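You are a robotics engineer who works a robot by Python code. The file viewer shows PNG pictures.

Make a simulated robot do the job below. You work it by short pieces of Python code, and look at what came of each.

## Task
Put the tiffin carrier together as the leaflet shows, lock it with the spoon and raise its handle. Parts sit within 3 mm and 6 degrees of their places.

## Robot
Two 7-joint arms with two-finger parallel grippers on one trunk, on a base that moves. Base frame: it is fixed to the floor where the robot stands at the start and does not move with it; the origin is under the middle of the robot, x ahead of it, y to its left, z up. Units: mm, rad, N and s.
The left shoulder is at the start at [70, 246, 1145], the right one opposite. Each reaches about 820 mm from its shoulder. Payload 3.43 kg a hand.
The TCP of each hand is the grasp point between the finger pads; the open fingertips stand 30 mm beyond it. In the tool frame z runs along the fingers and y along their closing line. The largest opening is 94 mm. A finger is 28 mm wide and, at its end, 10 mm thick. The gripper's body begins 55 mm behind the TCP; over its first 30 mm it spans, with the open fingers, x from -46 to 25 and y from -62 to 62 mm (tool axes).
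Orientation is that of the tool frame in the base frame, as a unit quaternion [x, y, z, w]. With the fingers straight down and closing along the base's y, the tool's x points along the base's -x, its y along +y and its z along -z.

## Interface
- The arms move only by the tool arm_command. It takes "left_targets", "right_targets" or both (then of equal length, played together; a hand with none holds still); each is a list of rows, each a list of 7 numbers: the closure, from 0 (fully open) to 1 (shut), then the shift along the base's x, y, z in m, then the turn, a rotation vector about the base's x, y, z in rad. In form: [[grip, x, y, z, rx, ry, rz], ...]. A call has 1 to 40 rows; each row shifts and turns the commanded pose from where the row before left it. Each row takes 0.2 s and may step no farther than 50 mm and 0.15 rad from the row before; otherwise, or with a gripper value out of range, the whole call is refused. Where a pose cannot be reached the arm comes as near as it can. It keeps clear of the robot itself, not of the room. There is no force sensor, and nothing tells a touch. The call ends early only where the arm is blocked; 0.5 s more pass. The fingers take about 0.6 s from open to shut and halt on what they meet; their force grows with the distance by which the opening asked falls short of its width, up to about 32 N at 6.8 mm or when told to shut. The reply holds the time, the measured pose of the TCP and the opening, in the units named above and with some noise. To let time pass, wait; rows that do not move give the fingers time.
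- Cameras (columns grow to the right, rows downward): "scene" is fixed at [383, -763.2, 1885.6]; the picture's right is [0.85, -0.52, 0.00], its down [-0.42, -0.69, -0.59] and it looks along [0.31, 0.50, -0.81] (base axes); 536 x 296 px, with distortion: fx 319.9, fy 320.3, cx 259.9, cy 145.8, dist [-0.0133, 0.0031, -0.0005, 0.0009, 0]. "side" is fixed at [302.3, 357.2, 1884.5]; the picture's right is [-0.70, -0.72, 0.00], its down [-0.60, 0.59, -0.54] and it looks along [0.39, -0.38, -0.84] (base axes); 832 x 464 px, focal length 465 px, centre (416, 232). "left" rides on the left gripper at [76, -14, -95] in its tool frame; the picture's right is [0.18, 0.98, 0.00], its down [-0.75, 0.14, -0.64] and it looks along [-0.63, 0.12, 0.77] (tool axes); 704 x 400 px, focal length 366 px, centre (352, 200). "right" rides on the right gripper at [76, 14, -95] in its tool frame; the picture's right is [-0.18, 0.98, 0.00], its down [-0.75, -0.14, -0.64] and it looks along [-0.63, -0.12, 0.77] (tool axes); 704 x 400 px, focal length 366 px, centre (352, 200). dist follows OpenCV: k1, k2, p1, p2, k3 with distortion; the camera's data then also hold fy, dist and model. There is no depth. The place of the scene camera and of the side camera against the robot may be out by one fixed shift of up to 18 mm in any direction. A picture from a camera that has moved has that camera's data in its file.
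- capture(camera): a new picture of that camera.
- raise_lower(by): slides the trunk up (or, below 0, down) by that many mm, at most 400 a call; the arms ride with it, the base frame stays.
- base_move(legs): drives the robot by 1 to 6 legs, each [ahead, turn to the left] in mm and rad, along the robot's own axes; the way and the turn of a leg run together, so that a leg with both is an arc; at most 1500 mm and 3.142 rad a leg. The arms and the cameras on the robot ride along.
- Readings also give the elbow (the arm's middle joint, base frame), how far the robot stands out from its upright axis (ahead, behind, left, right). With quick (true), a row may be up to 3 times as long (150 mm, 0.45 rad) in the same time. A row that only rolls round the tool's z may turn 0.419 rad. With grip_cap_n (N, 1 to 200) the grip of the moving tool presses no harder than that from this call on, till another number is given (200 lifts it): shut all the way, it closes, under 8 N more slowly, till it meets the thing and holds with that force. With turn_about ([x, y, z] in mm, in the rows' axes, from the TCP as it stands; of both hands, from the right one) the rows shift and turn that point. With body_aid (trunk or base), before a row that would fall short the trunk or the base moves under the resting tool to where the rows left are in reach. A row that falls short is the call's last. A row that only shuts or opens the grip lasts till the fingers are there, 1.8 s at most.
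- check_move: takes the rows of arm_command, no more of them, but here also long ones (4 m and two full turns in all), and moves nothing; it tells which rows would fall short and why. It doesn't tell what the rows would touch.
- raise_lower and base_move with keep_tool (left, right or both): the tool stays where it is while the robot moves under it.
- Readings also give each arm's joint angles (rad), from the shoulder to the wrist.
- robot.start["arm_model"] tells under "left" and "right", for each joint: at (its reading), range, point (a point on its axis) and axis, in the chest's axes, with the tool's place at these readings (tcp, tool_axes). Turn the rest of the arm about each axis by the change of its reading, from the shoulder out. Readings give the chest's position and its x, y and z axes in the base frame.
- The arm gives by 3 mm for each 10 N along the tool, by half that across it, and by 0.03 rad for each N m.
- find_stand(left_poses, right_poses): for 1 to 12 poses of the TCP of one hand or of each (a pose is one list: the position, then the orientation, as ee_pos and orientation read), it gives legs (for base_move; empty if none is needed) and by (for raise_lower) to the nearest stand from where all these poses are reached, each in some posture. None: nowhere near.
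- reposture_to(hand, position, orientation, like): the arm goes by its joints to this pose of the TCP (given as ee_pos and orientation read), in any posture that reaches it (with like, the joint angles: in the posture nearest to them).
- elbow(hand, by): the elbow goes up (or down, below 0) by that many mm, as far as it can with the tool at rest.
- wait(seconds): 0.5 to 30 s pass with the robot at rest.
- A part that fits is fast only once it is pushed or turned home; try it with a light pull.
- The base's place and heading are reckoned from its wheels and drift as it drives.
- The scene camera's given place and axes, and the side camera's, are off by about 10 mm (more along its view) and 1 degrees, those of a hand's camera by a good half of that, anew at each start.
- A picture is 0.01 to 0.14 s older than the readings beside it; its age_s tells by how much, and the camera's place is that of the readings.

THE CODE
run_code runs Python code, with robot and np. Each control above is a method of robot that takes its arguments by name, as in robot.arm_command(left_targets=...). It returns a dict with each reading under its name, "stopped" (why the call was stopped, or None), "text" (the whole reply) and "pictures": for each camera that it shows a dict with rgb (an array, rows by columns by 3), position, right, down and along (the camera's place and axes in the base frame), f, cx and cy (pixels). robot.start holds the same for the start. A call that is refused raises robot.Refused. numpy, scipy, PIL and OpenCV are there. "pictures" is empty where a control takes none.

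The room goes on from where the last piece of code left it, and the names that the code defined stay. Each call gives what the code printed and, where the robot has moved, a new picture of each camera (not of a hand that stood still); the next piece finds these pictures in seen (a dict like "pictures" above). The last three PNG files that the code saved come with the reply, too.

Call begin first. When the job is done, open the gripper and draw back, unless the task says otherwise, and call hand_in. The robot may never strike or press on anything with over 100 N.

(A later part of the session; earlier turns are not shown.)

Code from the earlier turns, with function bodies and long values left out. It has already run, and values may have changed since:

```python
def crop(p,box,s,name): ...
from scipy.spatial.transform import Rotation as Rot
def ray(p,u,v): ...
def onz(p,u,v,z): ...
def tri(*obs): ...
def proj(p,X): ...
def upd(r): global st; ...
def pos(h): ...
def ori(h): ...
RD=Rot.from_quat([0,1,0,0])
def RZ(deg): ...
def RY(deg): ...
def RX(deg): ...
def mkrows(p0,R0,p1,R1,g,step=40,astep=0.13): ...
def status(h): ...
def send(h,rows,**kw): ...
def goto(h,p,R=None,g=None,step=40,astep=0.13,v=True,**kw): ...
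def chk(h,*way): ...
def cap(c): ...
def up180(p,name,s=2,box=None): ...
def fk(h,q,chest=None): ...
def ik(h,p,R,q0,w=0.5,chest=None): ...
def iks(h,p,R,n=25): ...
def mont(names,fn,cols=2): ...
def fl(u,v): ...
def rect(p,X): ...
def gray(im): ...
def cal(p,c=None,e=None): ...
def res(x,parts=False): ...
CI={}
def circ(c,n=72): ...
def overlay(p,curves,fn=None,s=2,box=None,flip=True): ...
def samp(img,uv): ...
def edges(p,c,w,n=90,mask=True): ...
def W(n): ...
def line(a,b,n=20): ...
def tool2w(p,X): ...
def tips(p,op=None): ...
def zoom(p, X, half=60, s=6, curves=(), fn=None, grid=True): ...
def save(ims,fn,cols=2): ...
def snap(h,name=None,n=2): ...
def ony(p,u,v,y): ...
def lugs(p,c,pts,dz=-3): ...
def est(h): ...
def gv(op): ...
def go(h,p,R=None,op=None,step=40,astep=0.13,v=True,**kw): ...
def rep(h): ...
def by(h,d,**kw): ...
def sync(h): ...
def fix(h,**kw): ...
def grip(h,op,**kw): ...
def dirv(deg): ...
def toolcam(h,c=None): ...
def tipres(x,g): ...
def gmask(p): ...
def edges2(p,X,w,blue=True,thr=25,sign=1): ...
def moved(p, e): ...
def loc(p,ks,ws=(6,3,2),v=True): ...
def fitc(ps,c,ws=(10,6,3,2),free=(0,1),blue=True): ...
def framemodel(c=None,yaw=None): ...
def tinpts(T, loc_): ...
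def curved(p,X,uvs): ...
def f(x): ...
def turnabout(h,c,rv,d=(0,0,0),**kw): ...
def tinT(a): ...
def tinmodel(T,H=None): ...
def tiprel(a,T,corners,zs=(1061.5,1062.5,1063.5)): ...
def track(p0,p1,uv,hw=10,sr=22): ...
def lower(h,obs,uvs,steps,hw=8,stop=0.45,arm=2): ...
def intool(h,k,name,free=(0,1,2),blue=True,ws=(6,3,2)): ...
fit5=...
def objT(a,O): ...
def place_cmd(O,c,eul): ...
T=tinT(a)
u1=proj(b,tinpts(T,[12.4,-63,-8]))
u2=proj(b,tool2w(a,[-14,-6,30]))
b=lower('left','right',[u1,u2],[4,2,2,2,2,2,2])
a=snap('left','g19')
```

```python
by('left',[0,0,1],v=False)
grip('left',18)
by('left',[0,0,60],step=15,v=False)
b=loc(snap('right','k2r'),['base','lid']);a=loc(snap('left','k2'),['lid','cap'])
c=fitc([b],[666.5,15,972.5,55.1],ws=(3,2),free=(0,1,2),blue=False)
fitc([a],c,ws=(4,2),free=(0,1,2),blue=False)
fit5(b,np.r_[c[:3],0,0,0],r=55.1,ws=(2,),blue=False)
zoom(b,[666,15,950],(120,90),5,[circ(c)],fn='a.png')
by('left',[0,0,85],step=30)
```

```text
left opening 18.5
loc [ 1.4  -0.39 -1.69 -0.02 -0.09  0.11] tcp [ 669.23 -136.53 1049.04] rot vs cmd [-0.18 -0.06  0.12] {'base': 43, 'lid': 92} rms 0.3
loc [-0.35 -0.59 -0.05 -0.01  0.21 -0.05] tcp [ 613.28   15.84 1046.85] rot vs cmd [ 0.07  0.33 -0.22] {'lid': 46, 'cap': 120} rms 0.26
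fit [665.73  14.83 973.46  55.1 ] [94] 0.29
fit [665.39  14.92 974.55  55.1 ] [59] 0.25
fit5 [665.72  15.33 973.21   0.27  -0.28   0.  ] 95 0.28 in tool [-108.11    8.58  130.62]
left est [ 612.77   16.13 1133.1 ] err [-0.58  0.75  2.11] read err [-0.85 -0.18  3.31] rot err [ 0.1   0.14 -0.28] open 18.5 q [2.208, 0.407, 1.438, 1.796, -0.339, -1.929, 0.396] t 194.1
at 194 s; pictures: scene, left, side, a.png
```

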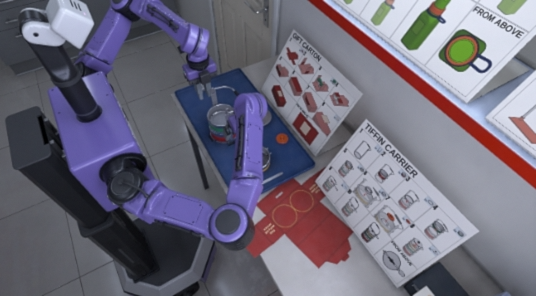

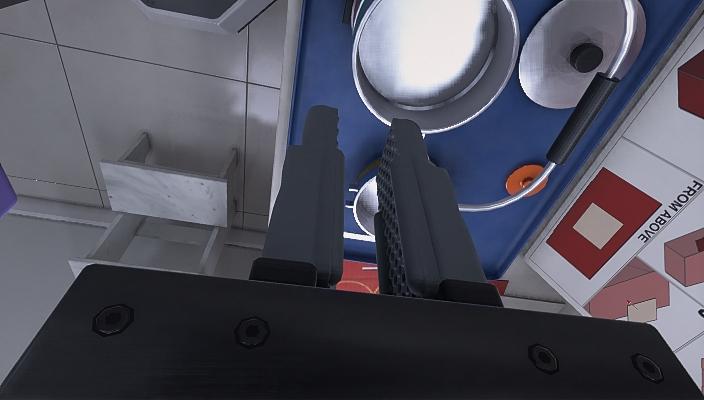

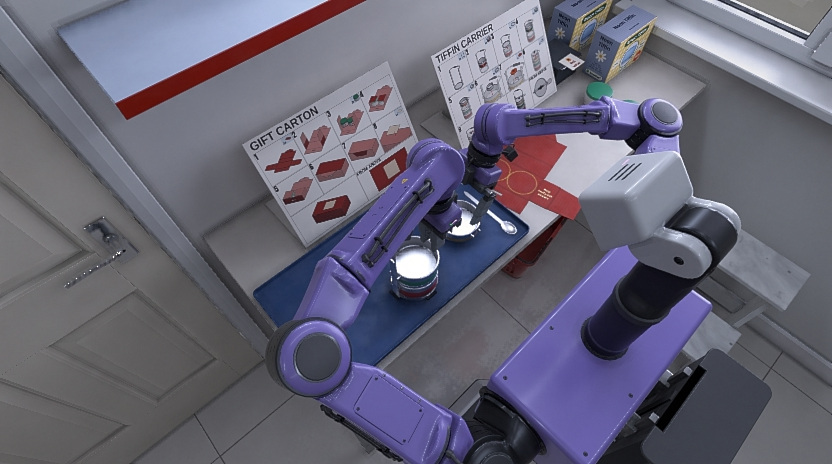

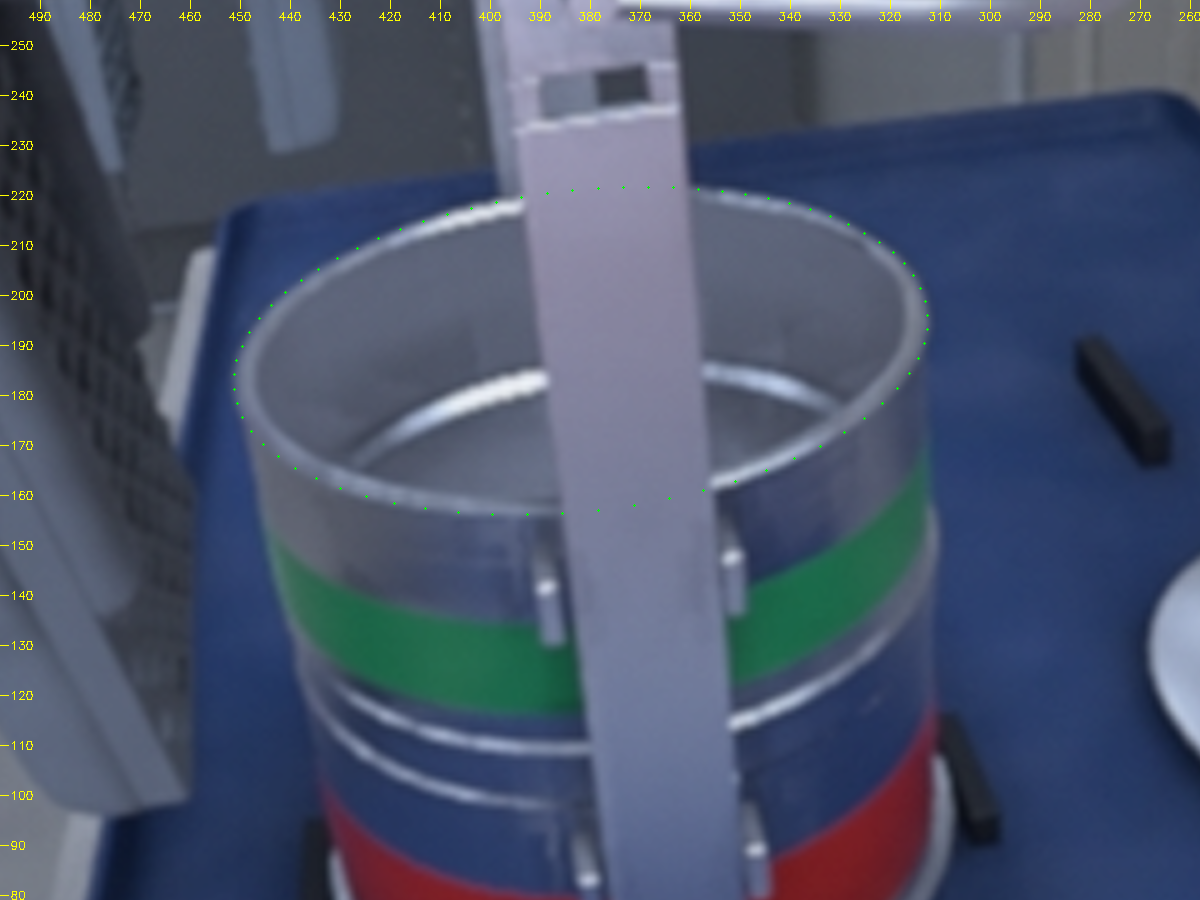

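```python
CI['green']=c.copy()
go('left',[620,160,1130],op=94,v=False);sync('left')
go('left',[665,160,1110],RZ(-92)*RY(-28)*RD,v=False)
sync('right')
yaw=0.4;Ry=RZ(180+yaw)*RD
pg=np.r_[CI['yellow'][:2],0]-52.8*dirv(90+yaw)
chk('right',([690,-230,1040],RZ(120)*RD),(pg+[0,0,1000],Ry),(pg+[0,0,912],Ry))
go('right',[690,-230,1040],RZ(120)*RD,v=False)
go('right',pg+[0,0,1000],Ry,op=18)
a=loc(snap('right','y0'),['yellow'])
zoom(a,(270,120),(140,120),5,tinmodel(np.r_[CI['yellow'][:3],0,0,90.4]),fn='a.png');
```

```text
every row is in reach
right est [ 697.75 -223.85  998.79] err [-3.3   2.21 -1.21] read err [-3.15  2.05 -0.7 ] rot err [ 0.16 -0.03 -0.08] open 18.2 q [1.614, 0.998, 1.658, 1.92, -0.806, -2.066, -1.52] t 201.1
loc [ 0.61 -0.79  0.43  0.09  0.06 -0.02] tcp [ 698.3  -224.57  999.  ] rot vs cmd [ 0.22  0.02 -0.05] {'yellow': 67} rms 0.58
at 201 s; pictures: scene, right, left, side, a.png
```

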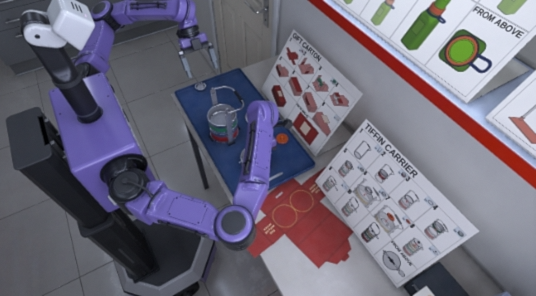

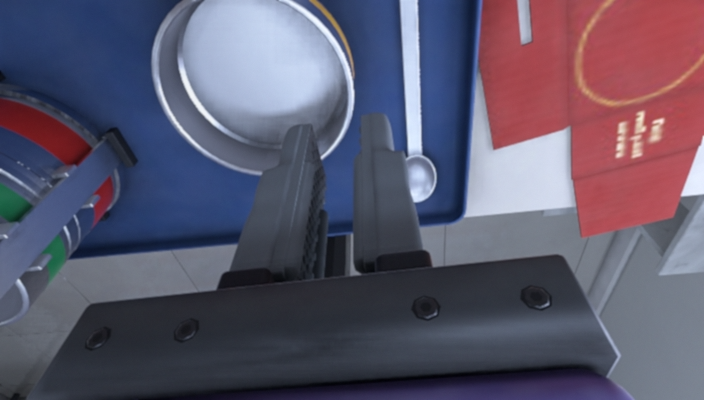

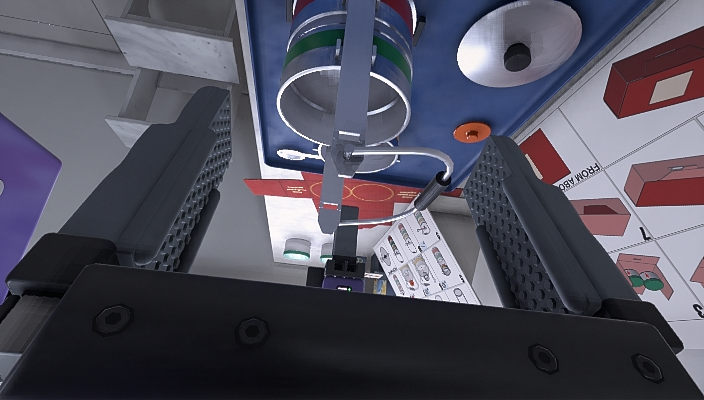

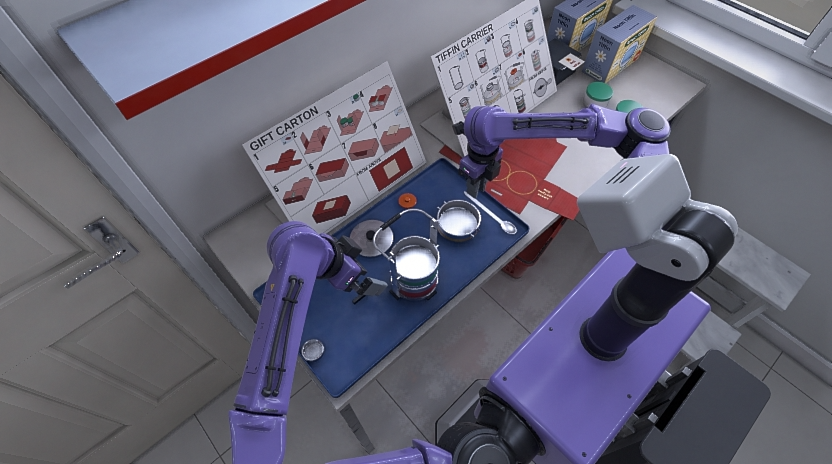

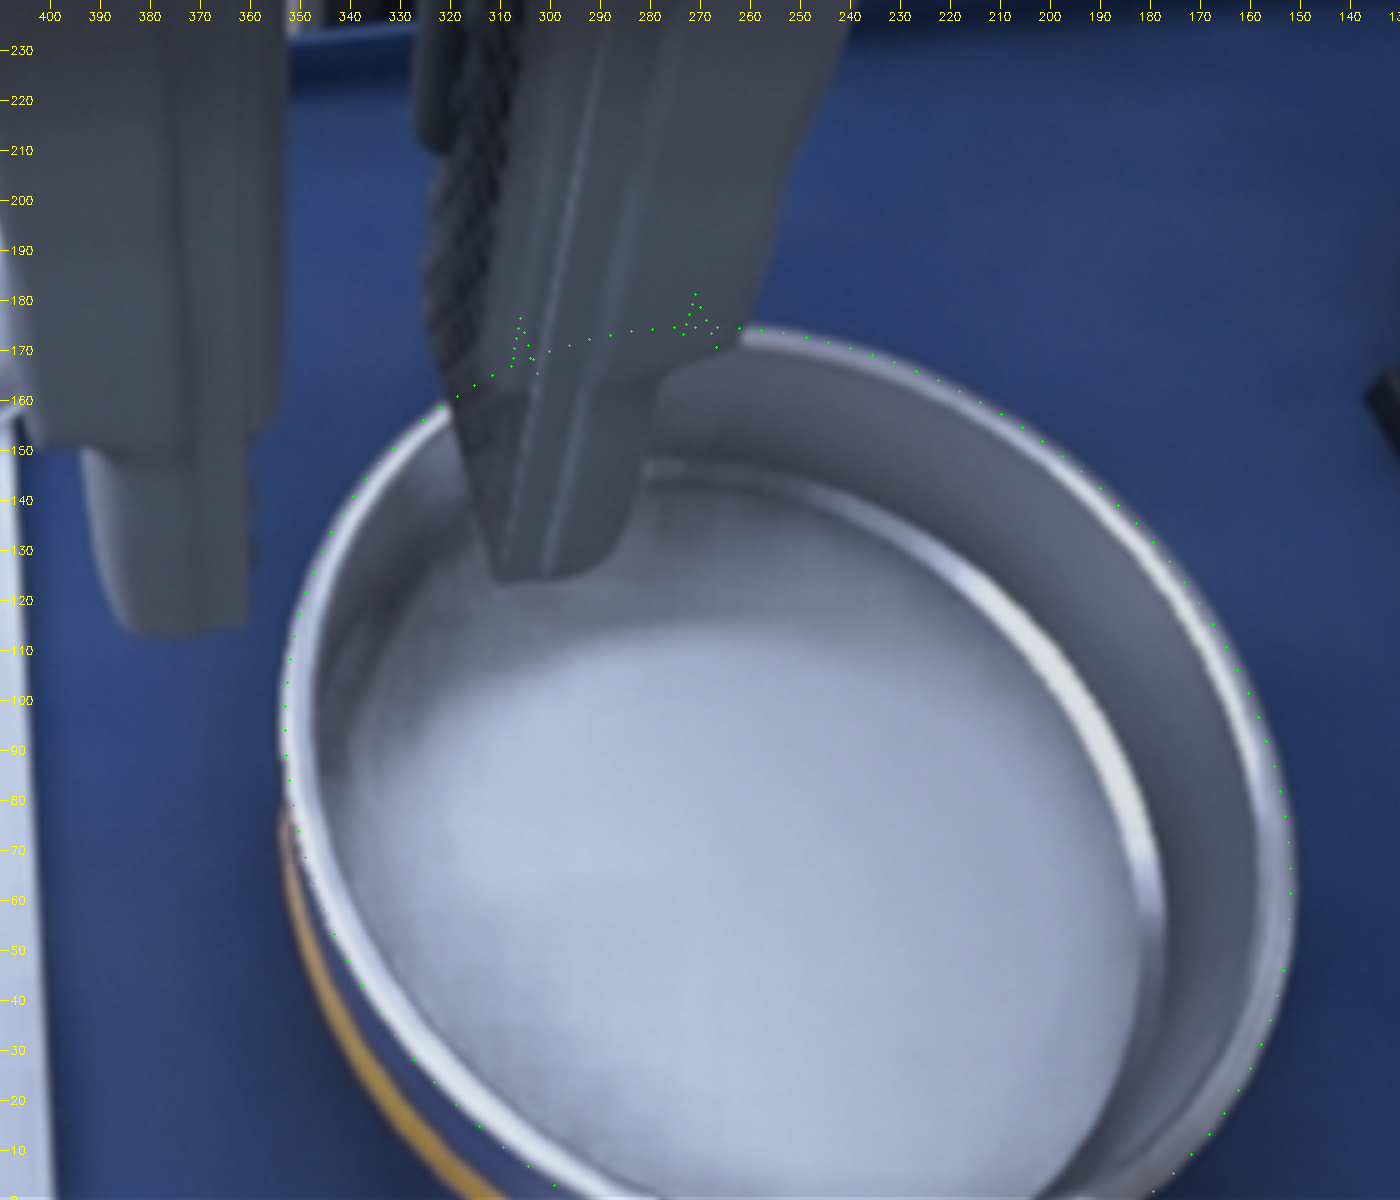

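```python
by('right',[2.8,-1.6,-58],step=20)
def pinch(h,k,tz,ty,nm):
    for it in range(3):
        a,c,ct=intool(h,k,nm)
        d=a['R'].apply([ct[0],ct[1]-ty,0])
        if np.linalg.norm(d)>6: print('moved?');return None
        if abs(ct[2]-tz)<1.5 and np.linalg.norm(d)<1.6: return ct
        by(h,np.r_[d[:2],tz-ct[2]],step=12)
    return ct
ct=pinch('right','yellow',12,-52.9,'y1')
if ct is not None:
    grip('right',0)
    by('right',[0,0,25],step=10)
    a=snap('right','y2')
    T=fit5(a,np.r_[tool2w(a,[0,-52.9,ct[2]]),0,0,90.4],r=55.15)
    zoom(a,(220,150),(200,150),3.5,tinmodel(T),fn='a.png')
```

```text
right est [ 700.32 -226.14  941.43] err [-3.53  1.52 -0.57] read err [-4.45  2.55 -0.1 ] rot err [ 0.1  0.  -0.1] open 18.2 q [1.506, 1.004, 1.621, 1.922, -0.983, -1.922, -1.606] t 202.3
fit [ 700.45 -173.74  901.86   55.15] [73] 0.6
yellow in tool [  0.04 -52.78  39.45] world offset [ -0.27  52.84 -39.36]
right est [ 701.93 -225.75  913.53] err [-1.95  2.03 -1.02] read err [-1.18  1.98 -0.55] rot err [ 0.09  0.01 -0.09] open 18.2 q [1.45, 1.0, 1.618, 1.911, -1.056, -1.866, -1.639] t 203.5
fit [ 700.22 -172.62  902.09   55.15] [75] 0.65
yellow in tool [ -1.05 -53.1   11.32] world offset [ -1.38  53.1  -11.24]
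right opening 4.2
right est [ 701.59 -224.94  937.46] err [-2.3   2.83 -2.09] read err [-1.78  3.58 -1.45] rot err [ 0.05 -0.06 -0.13] open 4.2 q [1.48, 0.997, 1.623, 1.915, -1.014, -1.901, -1.618] t 205.6
fit5 [ 700.31 -172.14  925.86   -0.12   -0.47   90.4 ] 55 0.41 in tool [ -0.81 -53.12  11.34]
at 206 s; pictures: scene, right, side, a.png
```

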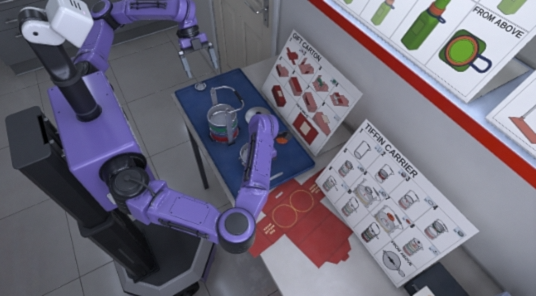

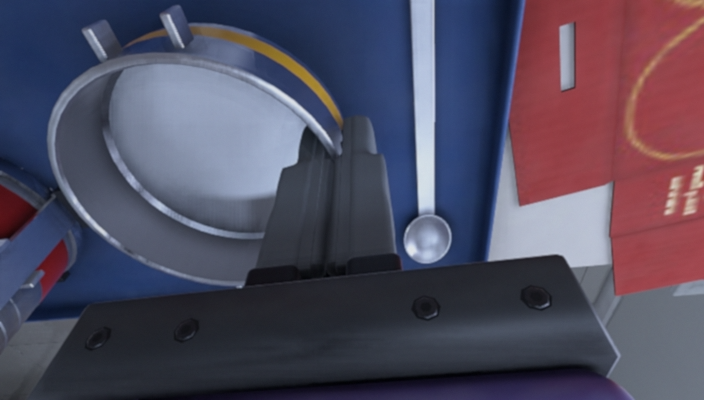

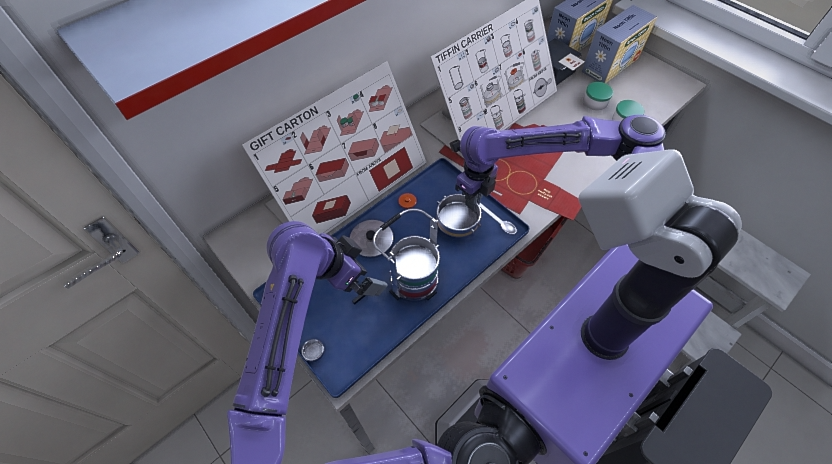

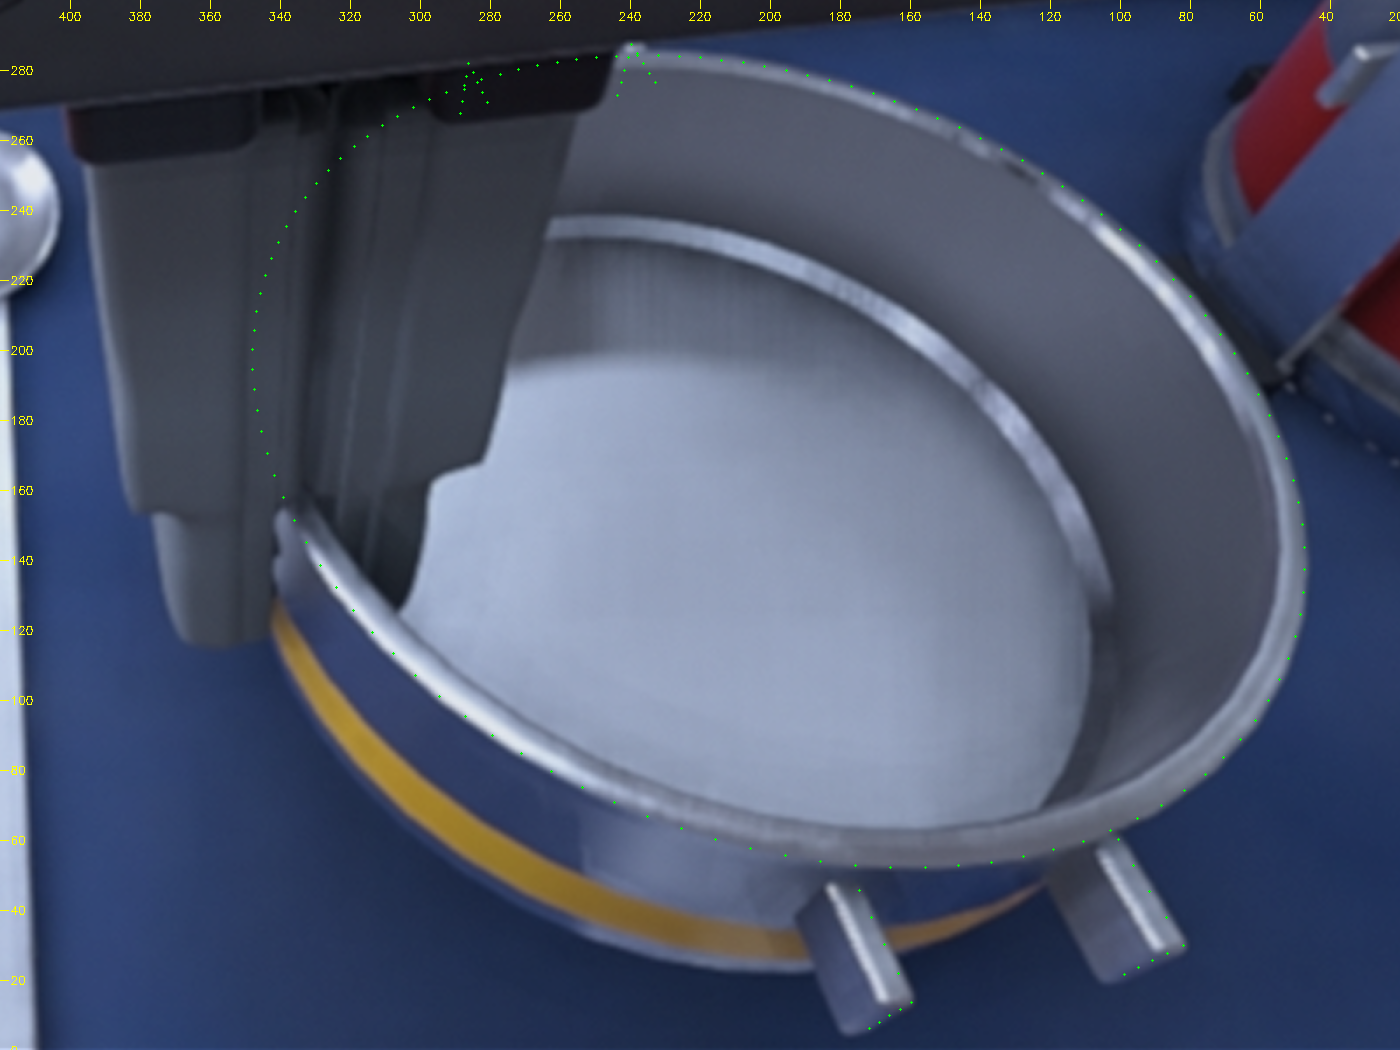

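```python
T[5]=89.8
Rt=Rot.from_euler('xyz',T[3:6],degrees=True)
TIN=(a['R'].inv().apply(T[:3]-a['tcp']),a['R'].inv()*Rt)
by('right',[0,0,100],step=30,v=False)
p,R=place_cmd(TIN,[666.6,15.3,1116],[0,0,-0.8]);print(p,np.degrees((R*RD.inv()).as_rotvec()))
go('right',[660,-200,1130],R,step=30)
sync('right');go('right',p,R,step=30)
upd(robot.wait(seconds=.5))
a=snap('right','y3');T=tinT(a);print(T,pos('right')-a['tcp'])
d=np.r_[[666.6,15.3]-T[:2]-0.3*(pos('right')-a['tcp'])[:2],0];print(d)
by('right',d+[0,0,-8],v=False)
by('right',[0,0,-26],step=8)
a=snap('right','y4');b=loc(snap('left','y4l'),['lid','cap']);T=tinT(a);print(T)
save([zoom(b,[667,75,1060],(40,40),9,tinmodel(T)),zoom(a,(145,40),(40,40),9,framemodel())],'a.png')
```

```text
[ 613.57   14.77 1127.76] [ 0.39  0.32 89.69]
right est [ 656.96 -197.63 1129.69] err [-3.04  2.37 -0.31] read err [-2.9  2.  -0.6] rot err [ 0.23 -0.08 -0.  ] open 4.2 q [2.257, 0.92, 1.285, 1.932, -0.386, -2.077, 0.12] t 210.3
right est [ 614.86   14.33 1126.92] err [ 1.29 -0.44 -0.84] read err [-0.07  0.03 -0.76] rot err [-0.03  0.01 -0.06] open 4.2 q [2.222, 0.318, 1.4, 1.749, -0.368, -1.84, 0.379] t 212.6
[ 667.62   16.4  1115.47   -0.04   -0.03   -0.86] [ 0.52 -1.62  0.09]
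[-1.18 -0.61  0.  ]
right est [ 612.23   14.86 1092.92] err [-0.16  0.71 -0.84] read err [1.21 0.74 0.84] rot err [ 0.01 -0.01 -0.02] open 4.2 q [2.162, 0.325, 1.382, 1.806, -0.466, -1.77, 0.382] t 215.0
loc [-0.14  0.63  0.09  0.01 -0.03  0.04] tcp [ 664.93  162.35 1109.42] rot vs cmd [-0.01  0.    0.34] {'lid': 103, 'cap': 71} rms 0.22
[ 664.69   15.36 1080.47    0.03   -0.03   -0.83]
at 215 s; pictures: scene, right, side, a.png
```

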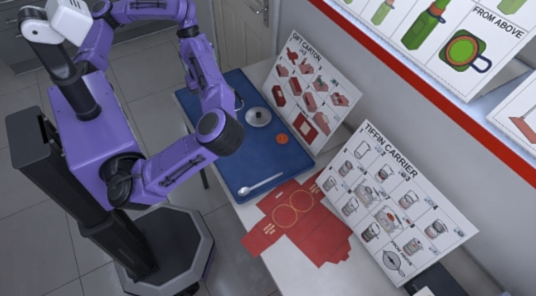

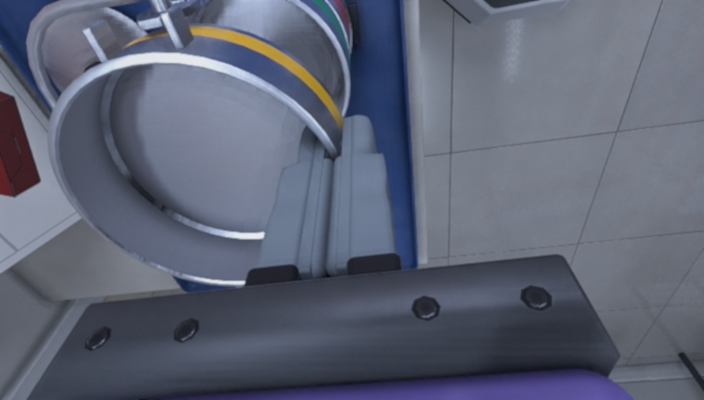

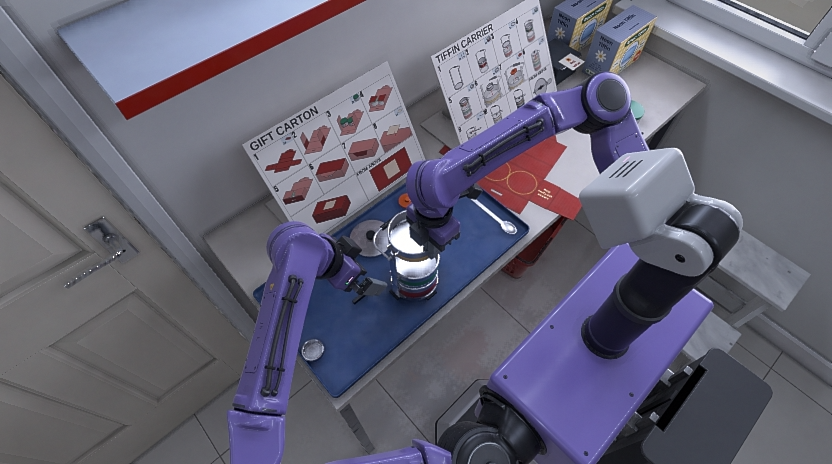

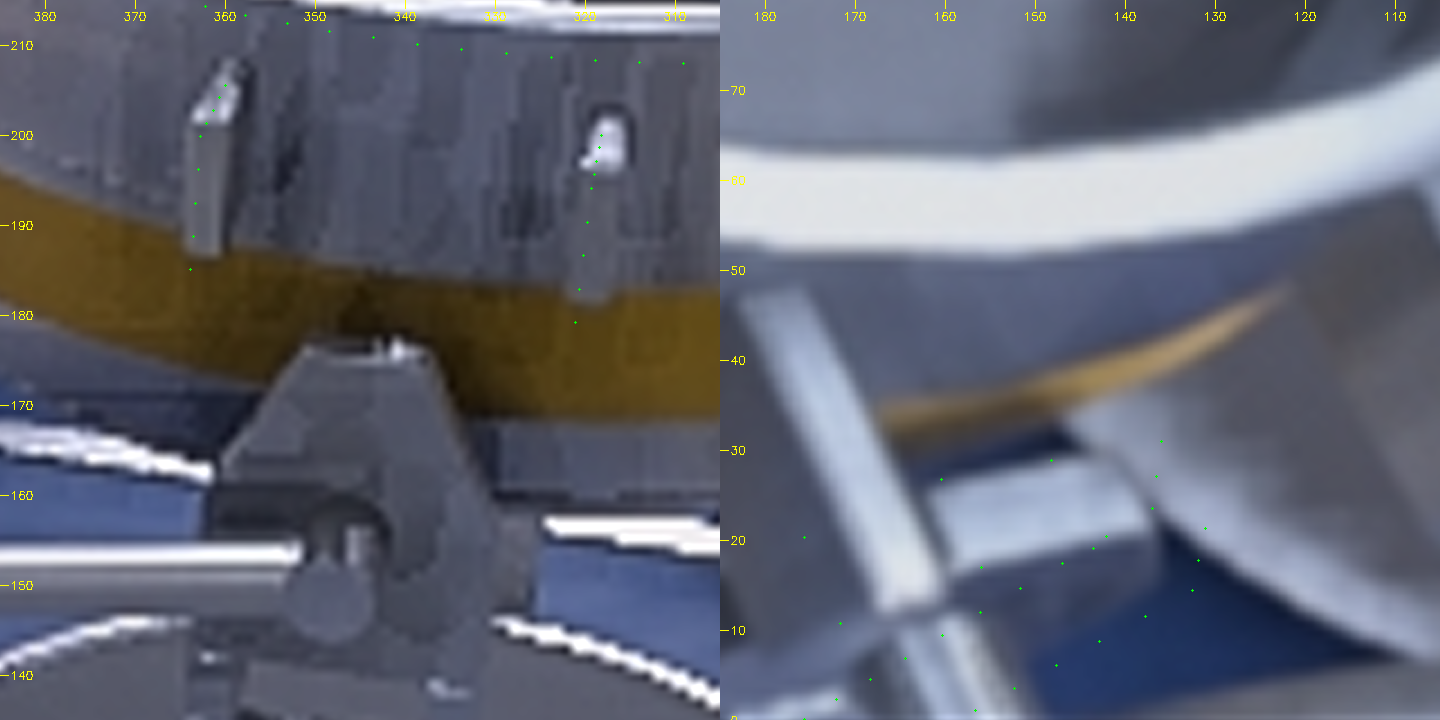

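```python
tiprel(a,T,[(162.5,25.3),(141.8,29.7),(137,21),(159,16)],zs=(1060.4,1061.4,1062.4))
```

```text
1060.4 [  0.46 -58.87 -20.04] 7.503046877409095 2.7564279026003056
1061.4 [ -0.09 -59.03 -19.04] 7.445559309888653 2.7353084377009655
1062.4 [ -0.64 -59.19 -18.04] 7.388071742368438 2.7141889728016073
at 215 s; pictures: none, as the robot has not moved
```

```python
turnabout('right',T[:3],[0,0,-0.75],[0.7,0.3,-14],step=4)
a=snap('right','y5');b=loc(snap('left','y5l'),['lid','cap']);T=tinT(a);print(T)
save([zoom(b,[667,75,1055],(40,40),9),zoom(a,(135,40),(40,40),9)],'a.png')
```

```text
right est [ 613.91   15.71 1079.22] err [ 0.83  0.57 -0.54] read err [ 0.82 -0.14 -0.16] rot err [-0.01  0.08 -0.13] open 4.2 q [2.145, 0.323, 1.363, 1.817, -0.501, -1.735, 0.386] t 216.4
loc [-0.04  0.74  0.09 -0.   -0.03  0.02] tcp [ 664.83  162.45 1109.52] rot vs cmd [-0.02 -0.01  0.32] {'lid': 103, 'cap': 71} rms 0.22
[ 666.94   15.78 1067.27    0.01    0.03   -1.63]
at 216 s; pictures: scene, right, side, a.png
```

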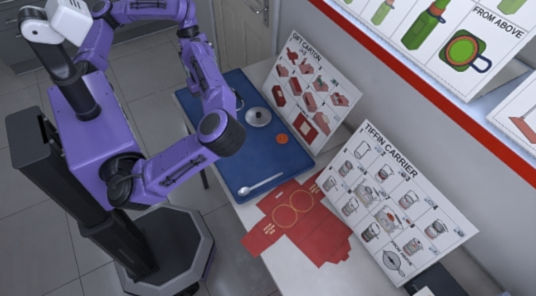

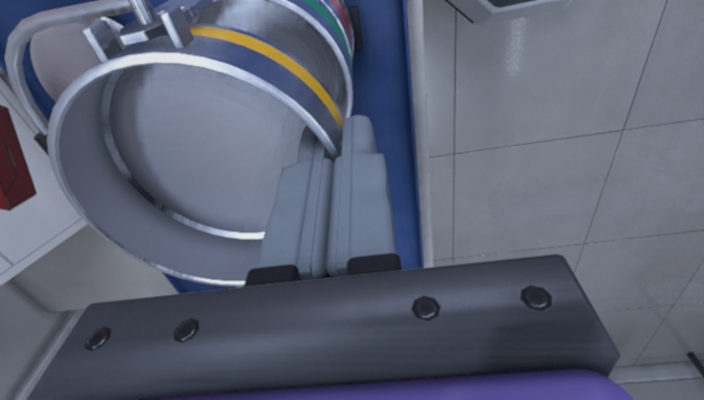

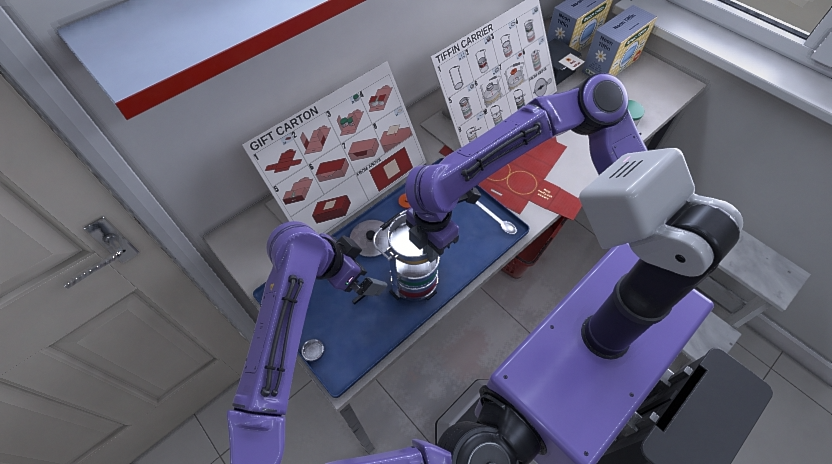

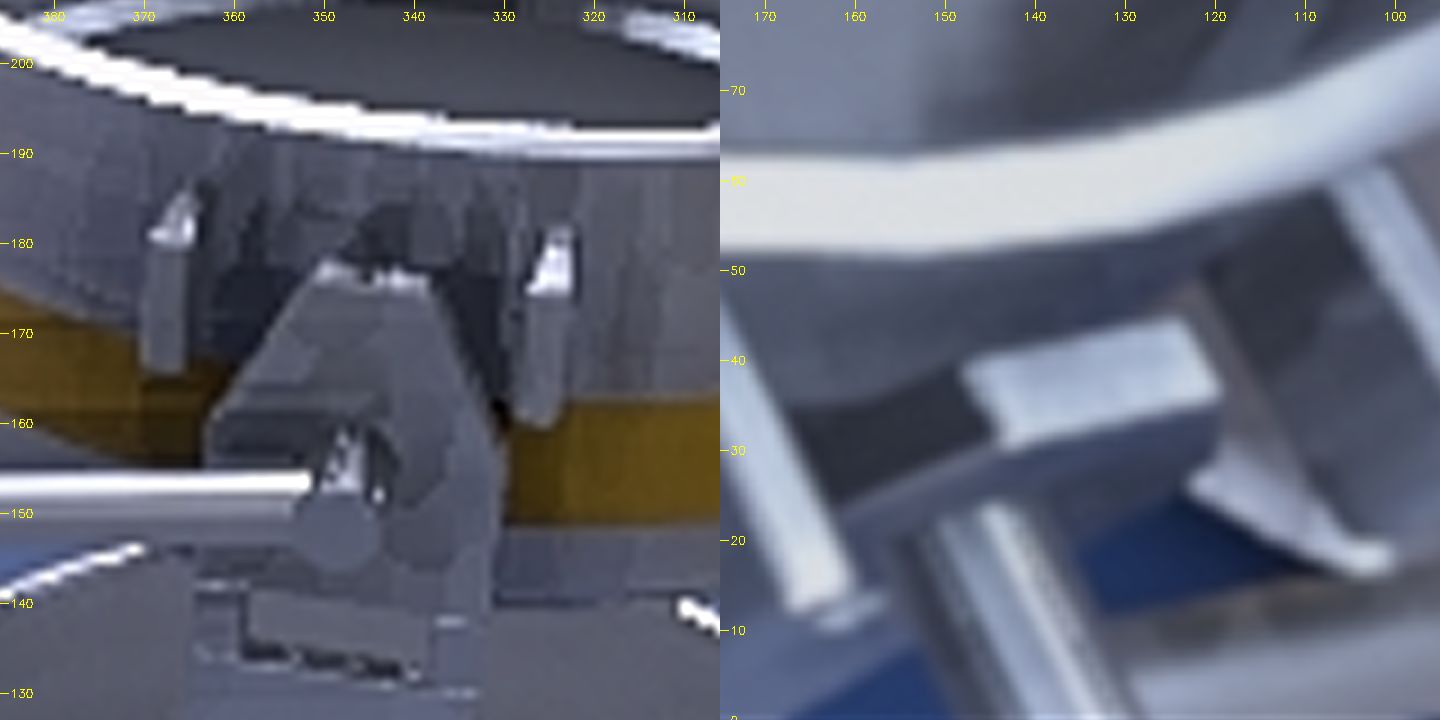

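```python
tiprel(a,T,[(148,39.8),(123.3,44.7),(119,36),(143.5,30.5)],zs=(1060.6,))
by('right',[-0.5,0,-18],step=3)
a=snap('right','y6');b=snap('left','y6l');T=tinT(a);print(T)
save([zoom(b,[667,75,1045],(40,40),9),zoom(a,(115,50),(40,40),9)],'a.png')
```

```text
1060.6 [  0.29 -58.01  -6.66] 8.236211490104738 2.555254970844575
right est [ 613.79   15.14 1060.49] err [ 1.21 -0.01 -1.27] read err [ 0.82  1.16 -0.66] rot err [-0.1   0.18 -0.23] open 4.2 q [2.121, 0.319, 1.34, 1.838, -0.552, -1.689, 0.38] t 218.2
[ 666.96   14.24 1048.31   -0.14    0.17   -1.78]
at 218 s; pictures: scene, right, side, a.png
```

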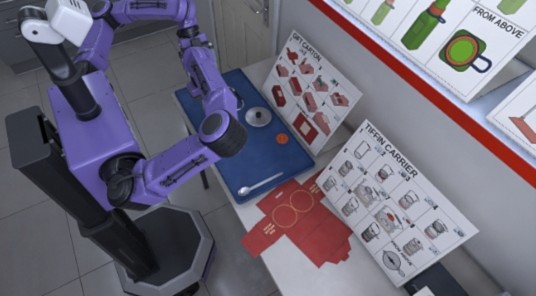

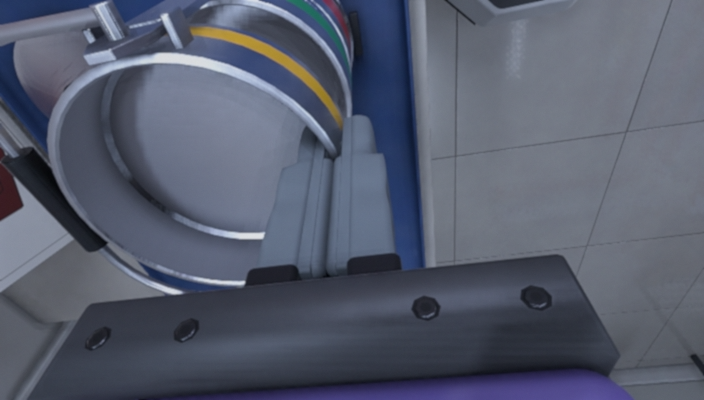

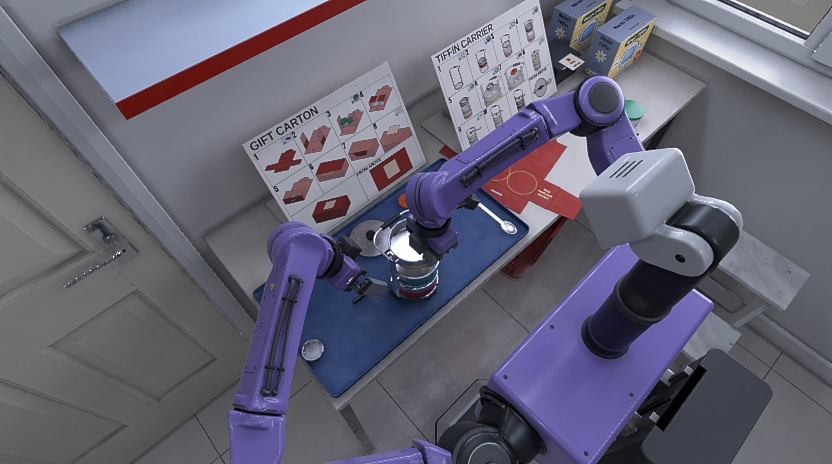

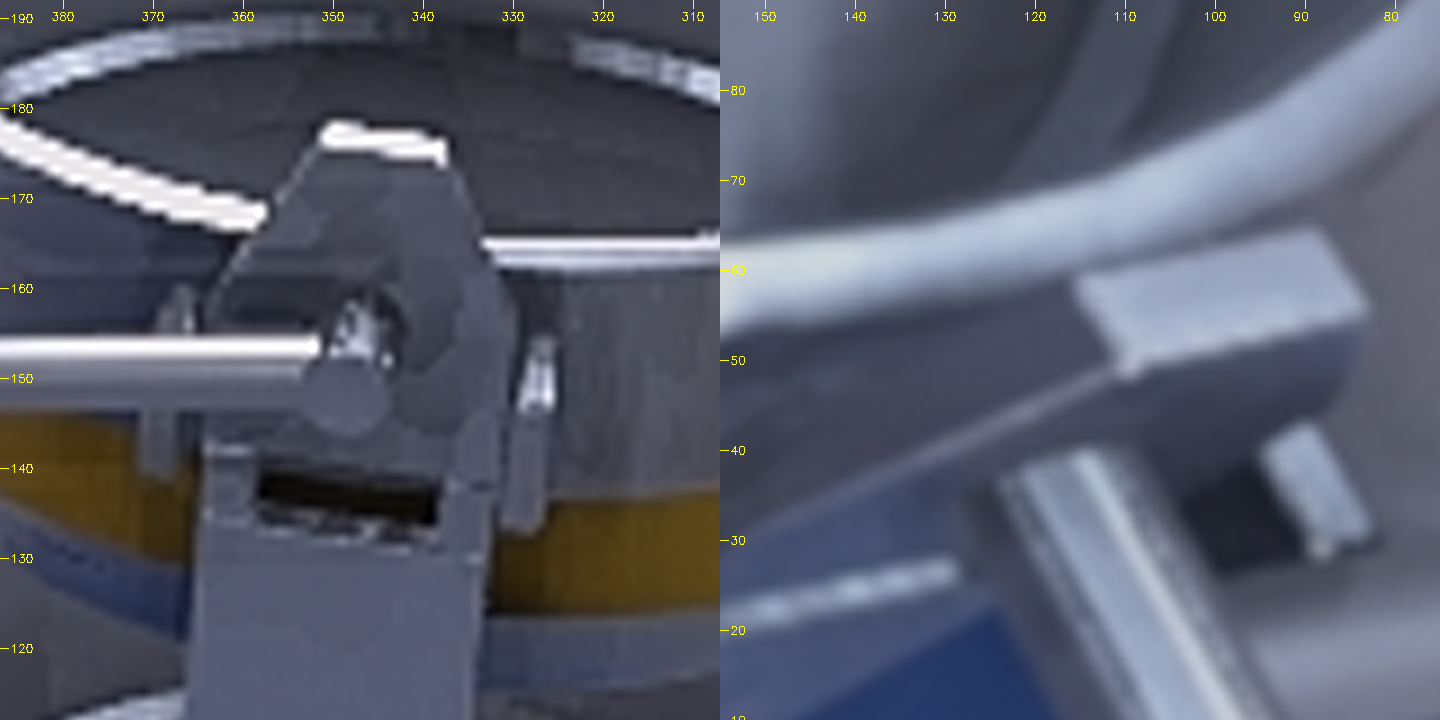

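```python
by('right',[-0.5,0.8,-29],step=6)
a=snap('right','y7');b=loc(snap('left','y7l'),['lid','cap']);T=tinT(a);print(T)
u1=proj(b,tinpts(T,[12.4,63,-8]));u2=proj(b,tool2w(a,[-14,6,30]));print(u1,u2)
b=lower('right','left',[u1,u2],[4,2,2,2,2,2,2])
a=snap('right','y8');print(tinT(a))
zoom(b,[666,15,990],(120,90),5,fn='a.png');
```

```text
right est [ 613.13   17.14 1032.68] err [ 1.05  1.2  -0.08] read err [0.82 1.26 0.74] rot err [-0.09  0.08 -0.17] open 4.2 q [2.066, 0.316, 1.323, 1.866, -0.635, -1.641, 0.387] t 219.7
loc [ 0.01  0.57  0.06  0.01 -0.02  0.04] tcp [ 665.25  162.28 1109.29] rot vs cmd [-0.02  0.01  0.34] {'lid': 102, 'cap': 71} rms 0.24
[ 666.24   16.8  1020.51   -0.16    0.06   -1.69]
[373.2 107.6] [264.76 120.84]
4 cmd z 1028.8 read z 1027.1 [[1.0, -5.7], [0.1, -3.7]] rate [1.43 0.92]
6 cmd z 1026.8 read z 1025.8 [[1.9, -9.0], [-0.0, -4.0]] rate [1.61 0.18]
8 cmd z 1024.8 read z 1024.2 [[2.3, -10.7], [-0.1, -4.3]] rate [0.85 0.13]
contact
[ 666.55   15.47 1010.86   -0.05    0.14   -1.8 ]
at 222 s; pictures: scene, right, side, a.png
```

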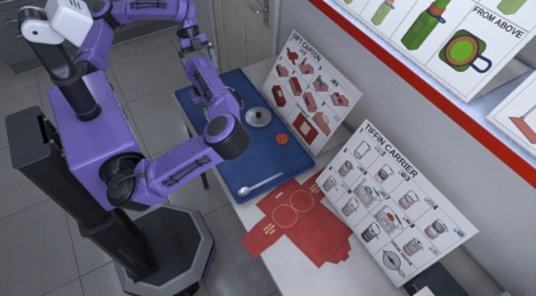

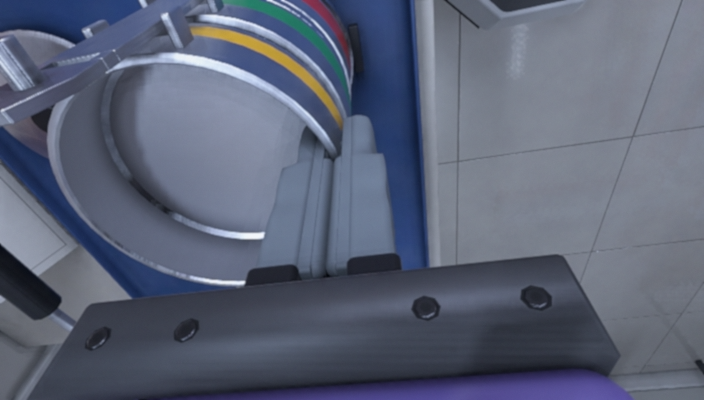

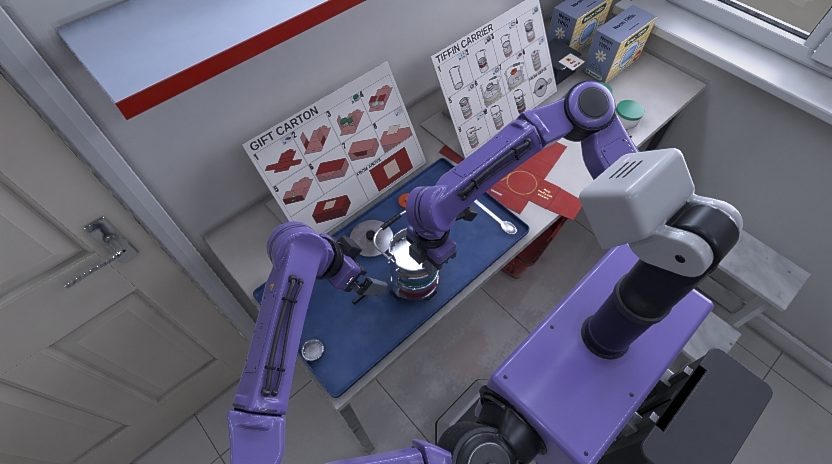

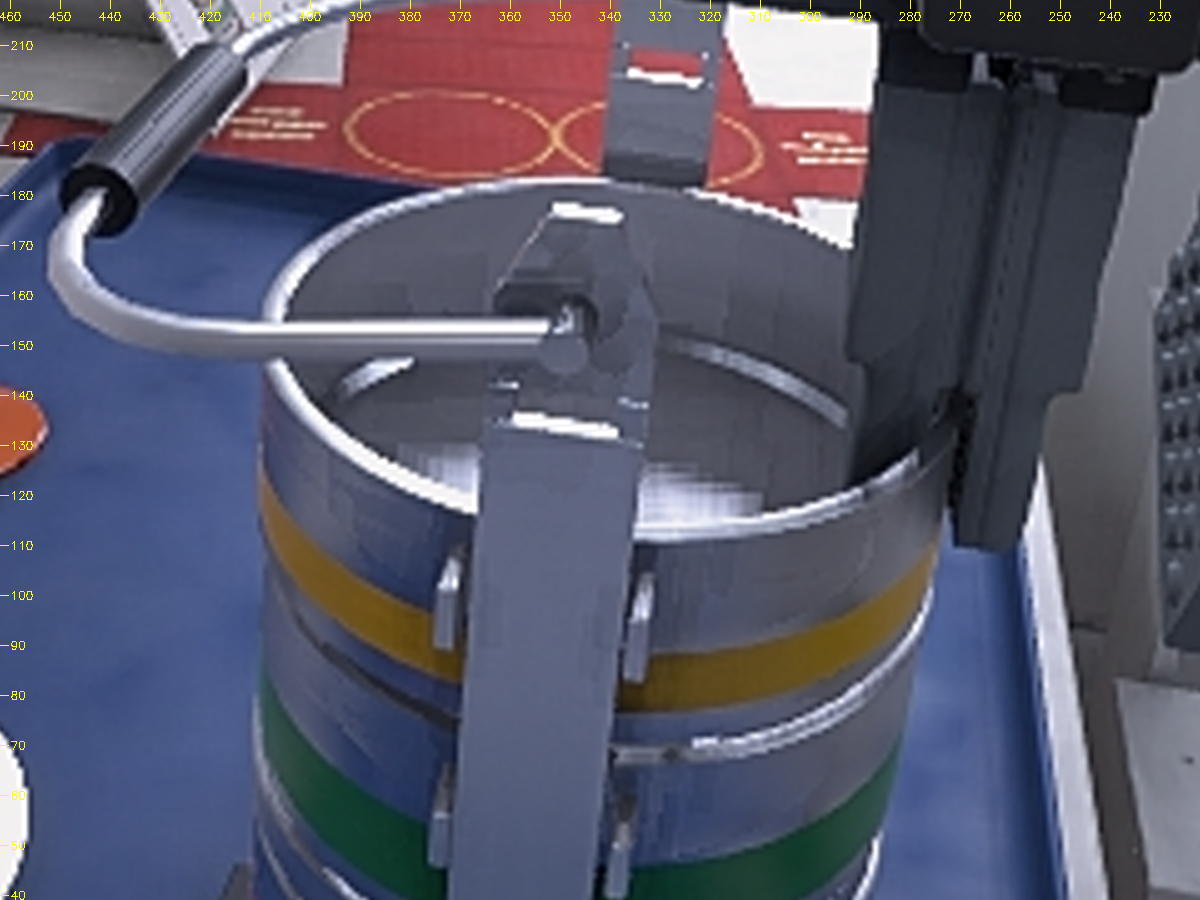

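```python
b=lower('right','left',[(373,100),(333,92)],[1.5,1.5,1.5],hw=6,arm=9)
a=snap('right','y8');print(tinT(a))
zoom(b,[666,15,990],(120,90),5,fn='a.png');
```

```text
1.5 cmd z 1023.3 read z 1021.8 [[-0.8, -0.8], [-0.2, -1.8]] rate [0.53 1.19]
3.0 cmd z 1021.8 read z 1020.8 [[-0.0, -2.3], [0.1, -2.3]] rate [1.01 0.33]
4.5 cmd z 1020.3 read z 1021.3 [[0.0, -3.6], [0.0, -3.4]] rate [0.82 0.76]
[ 665.3    15.23 1007.57   -0.16   -0.26   -1.82]
at 223 s; pictures: scene, right, side, a.png
```

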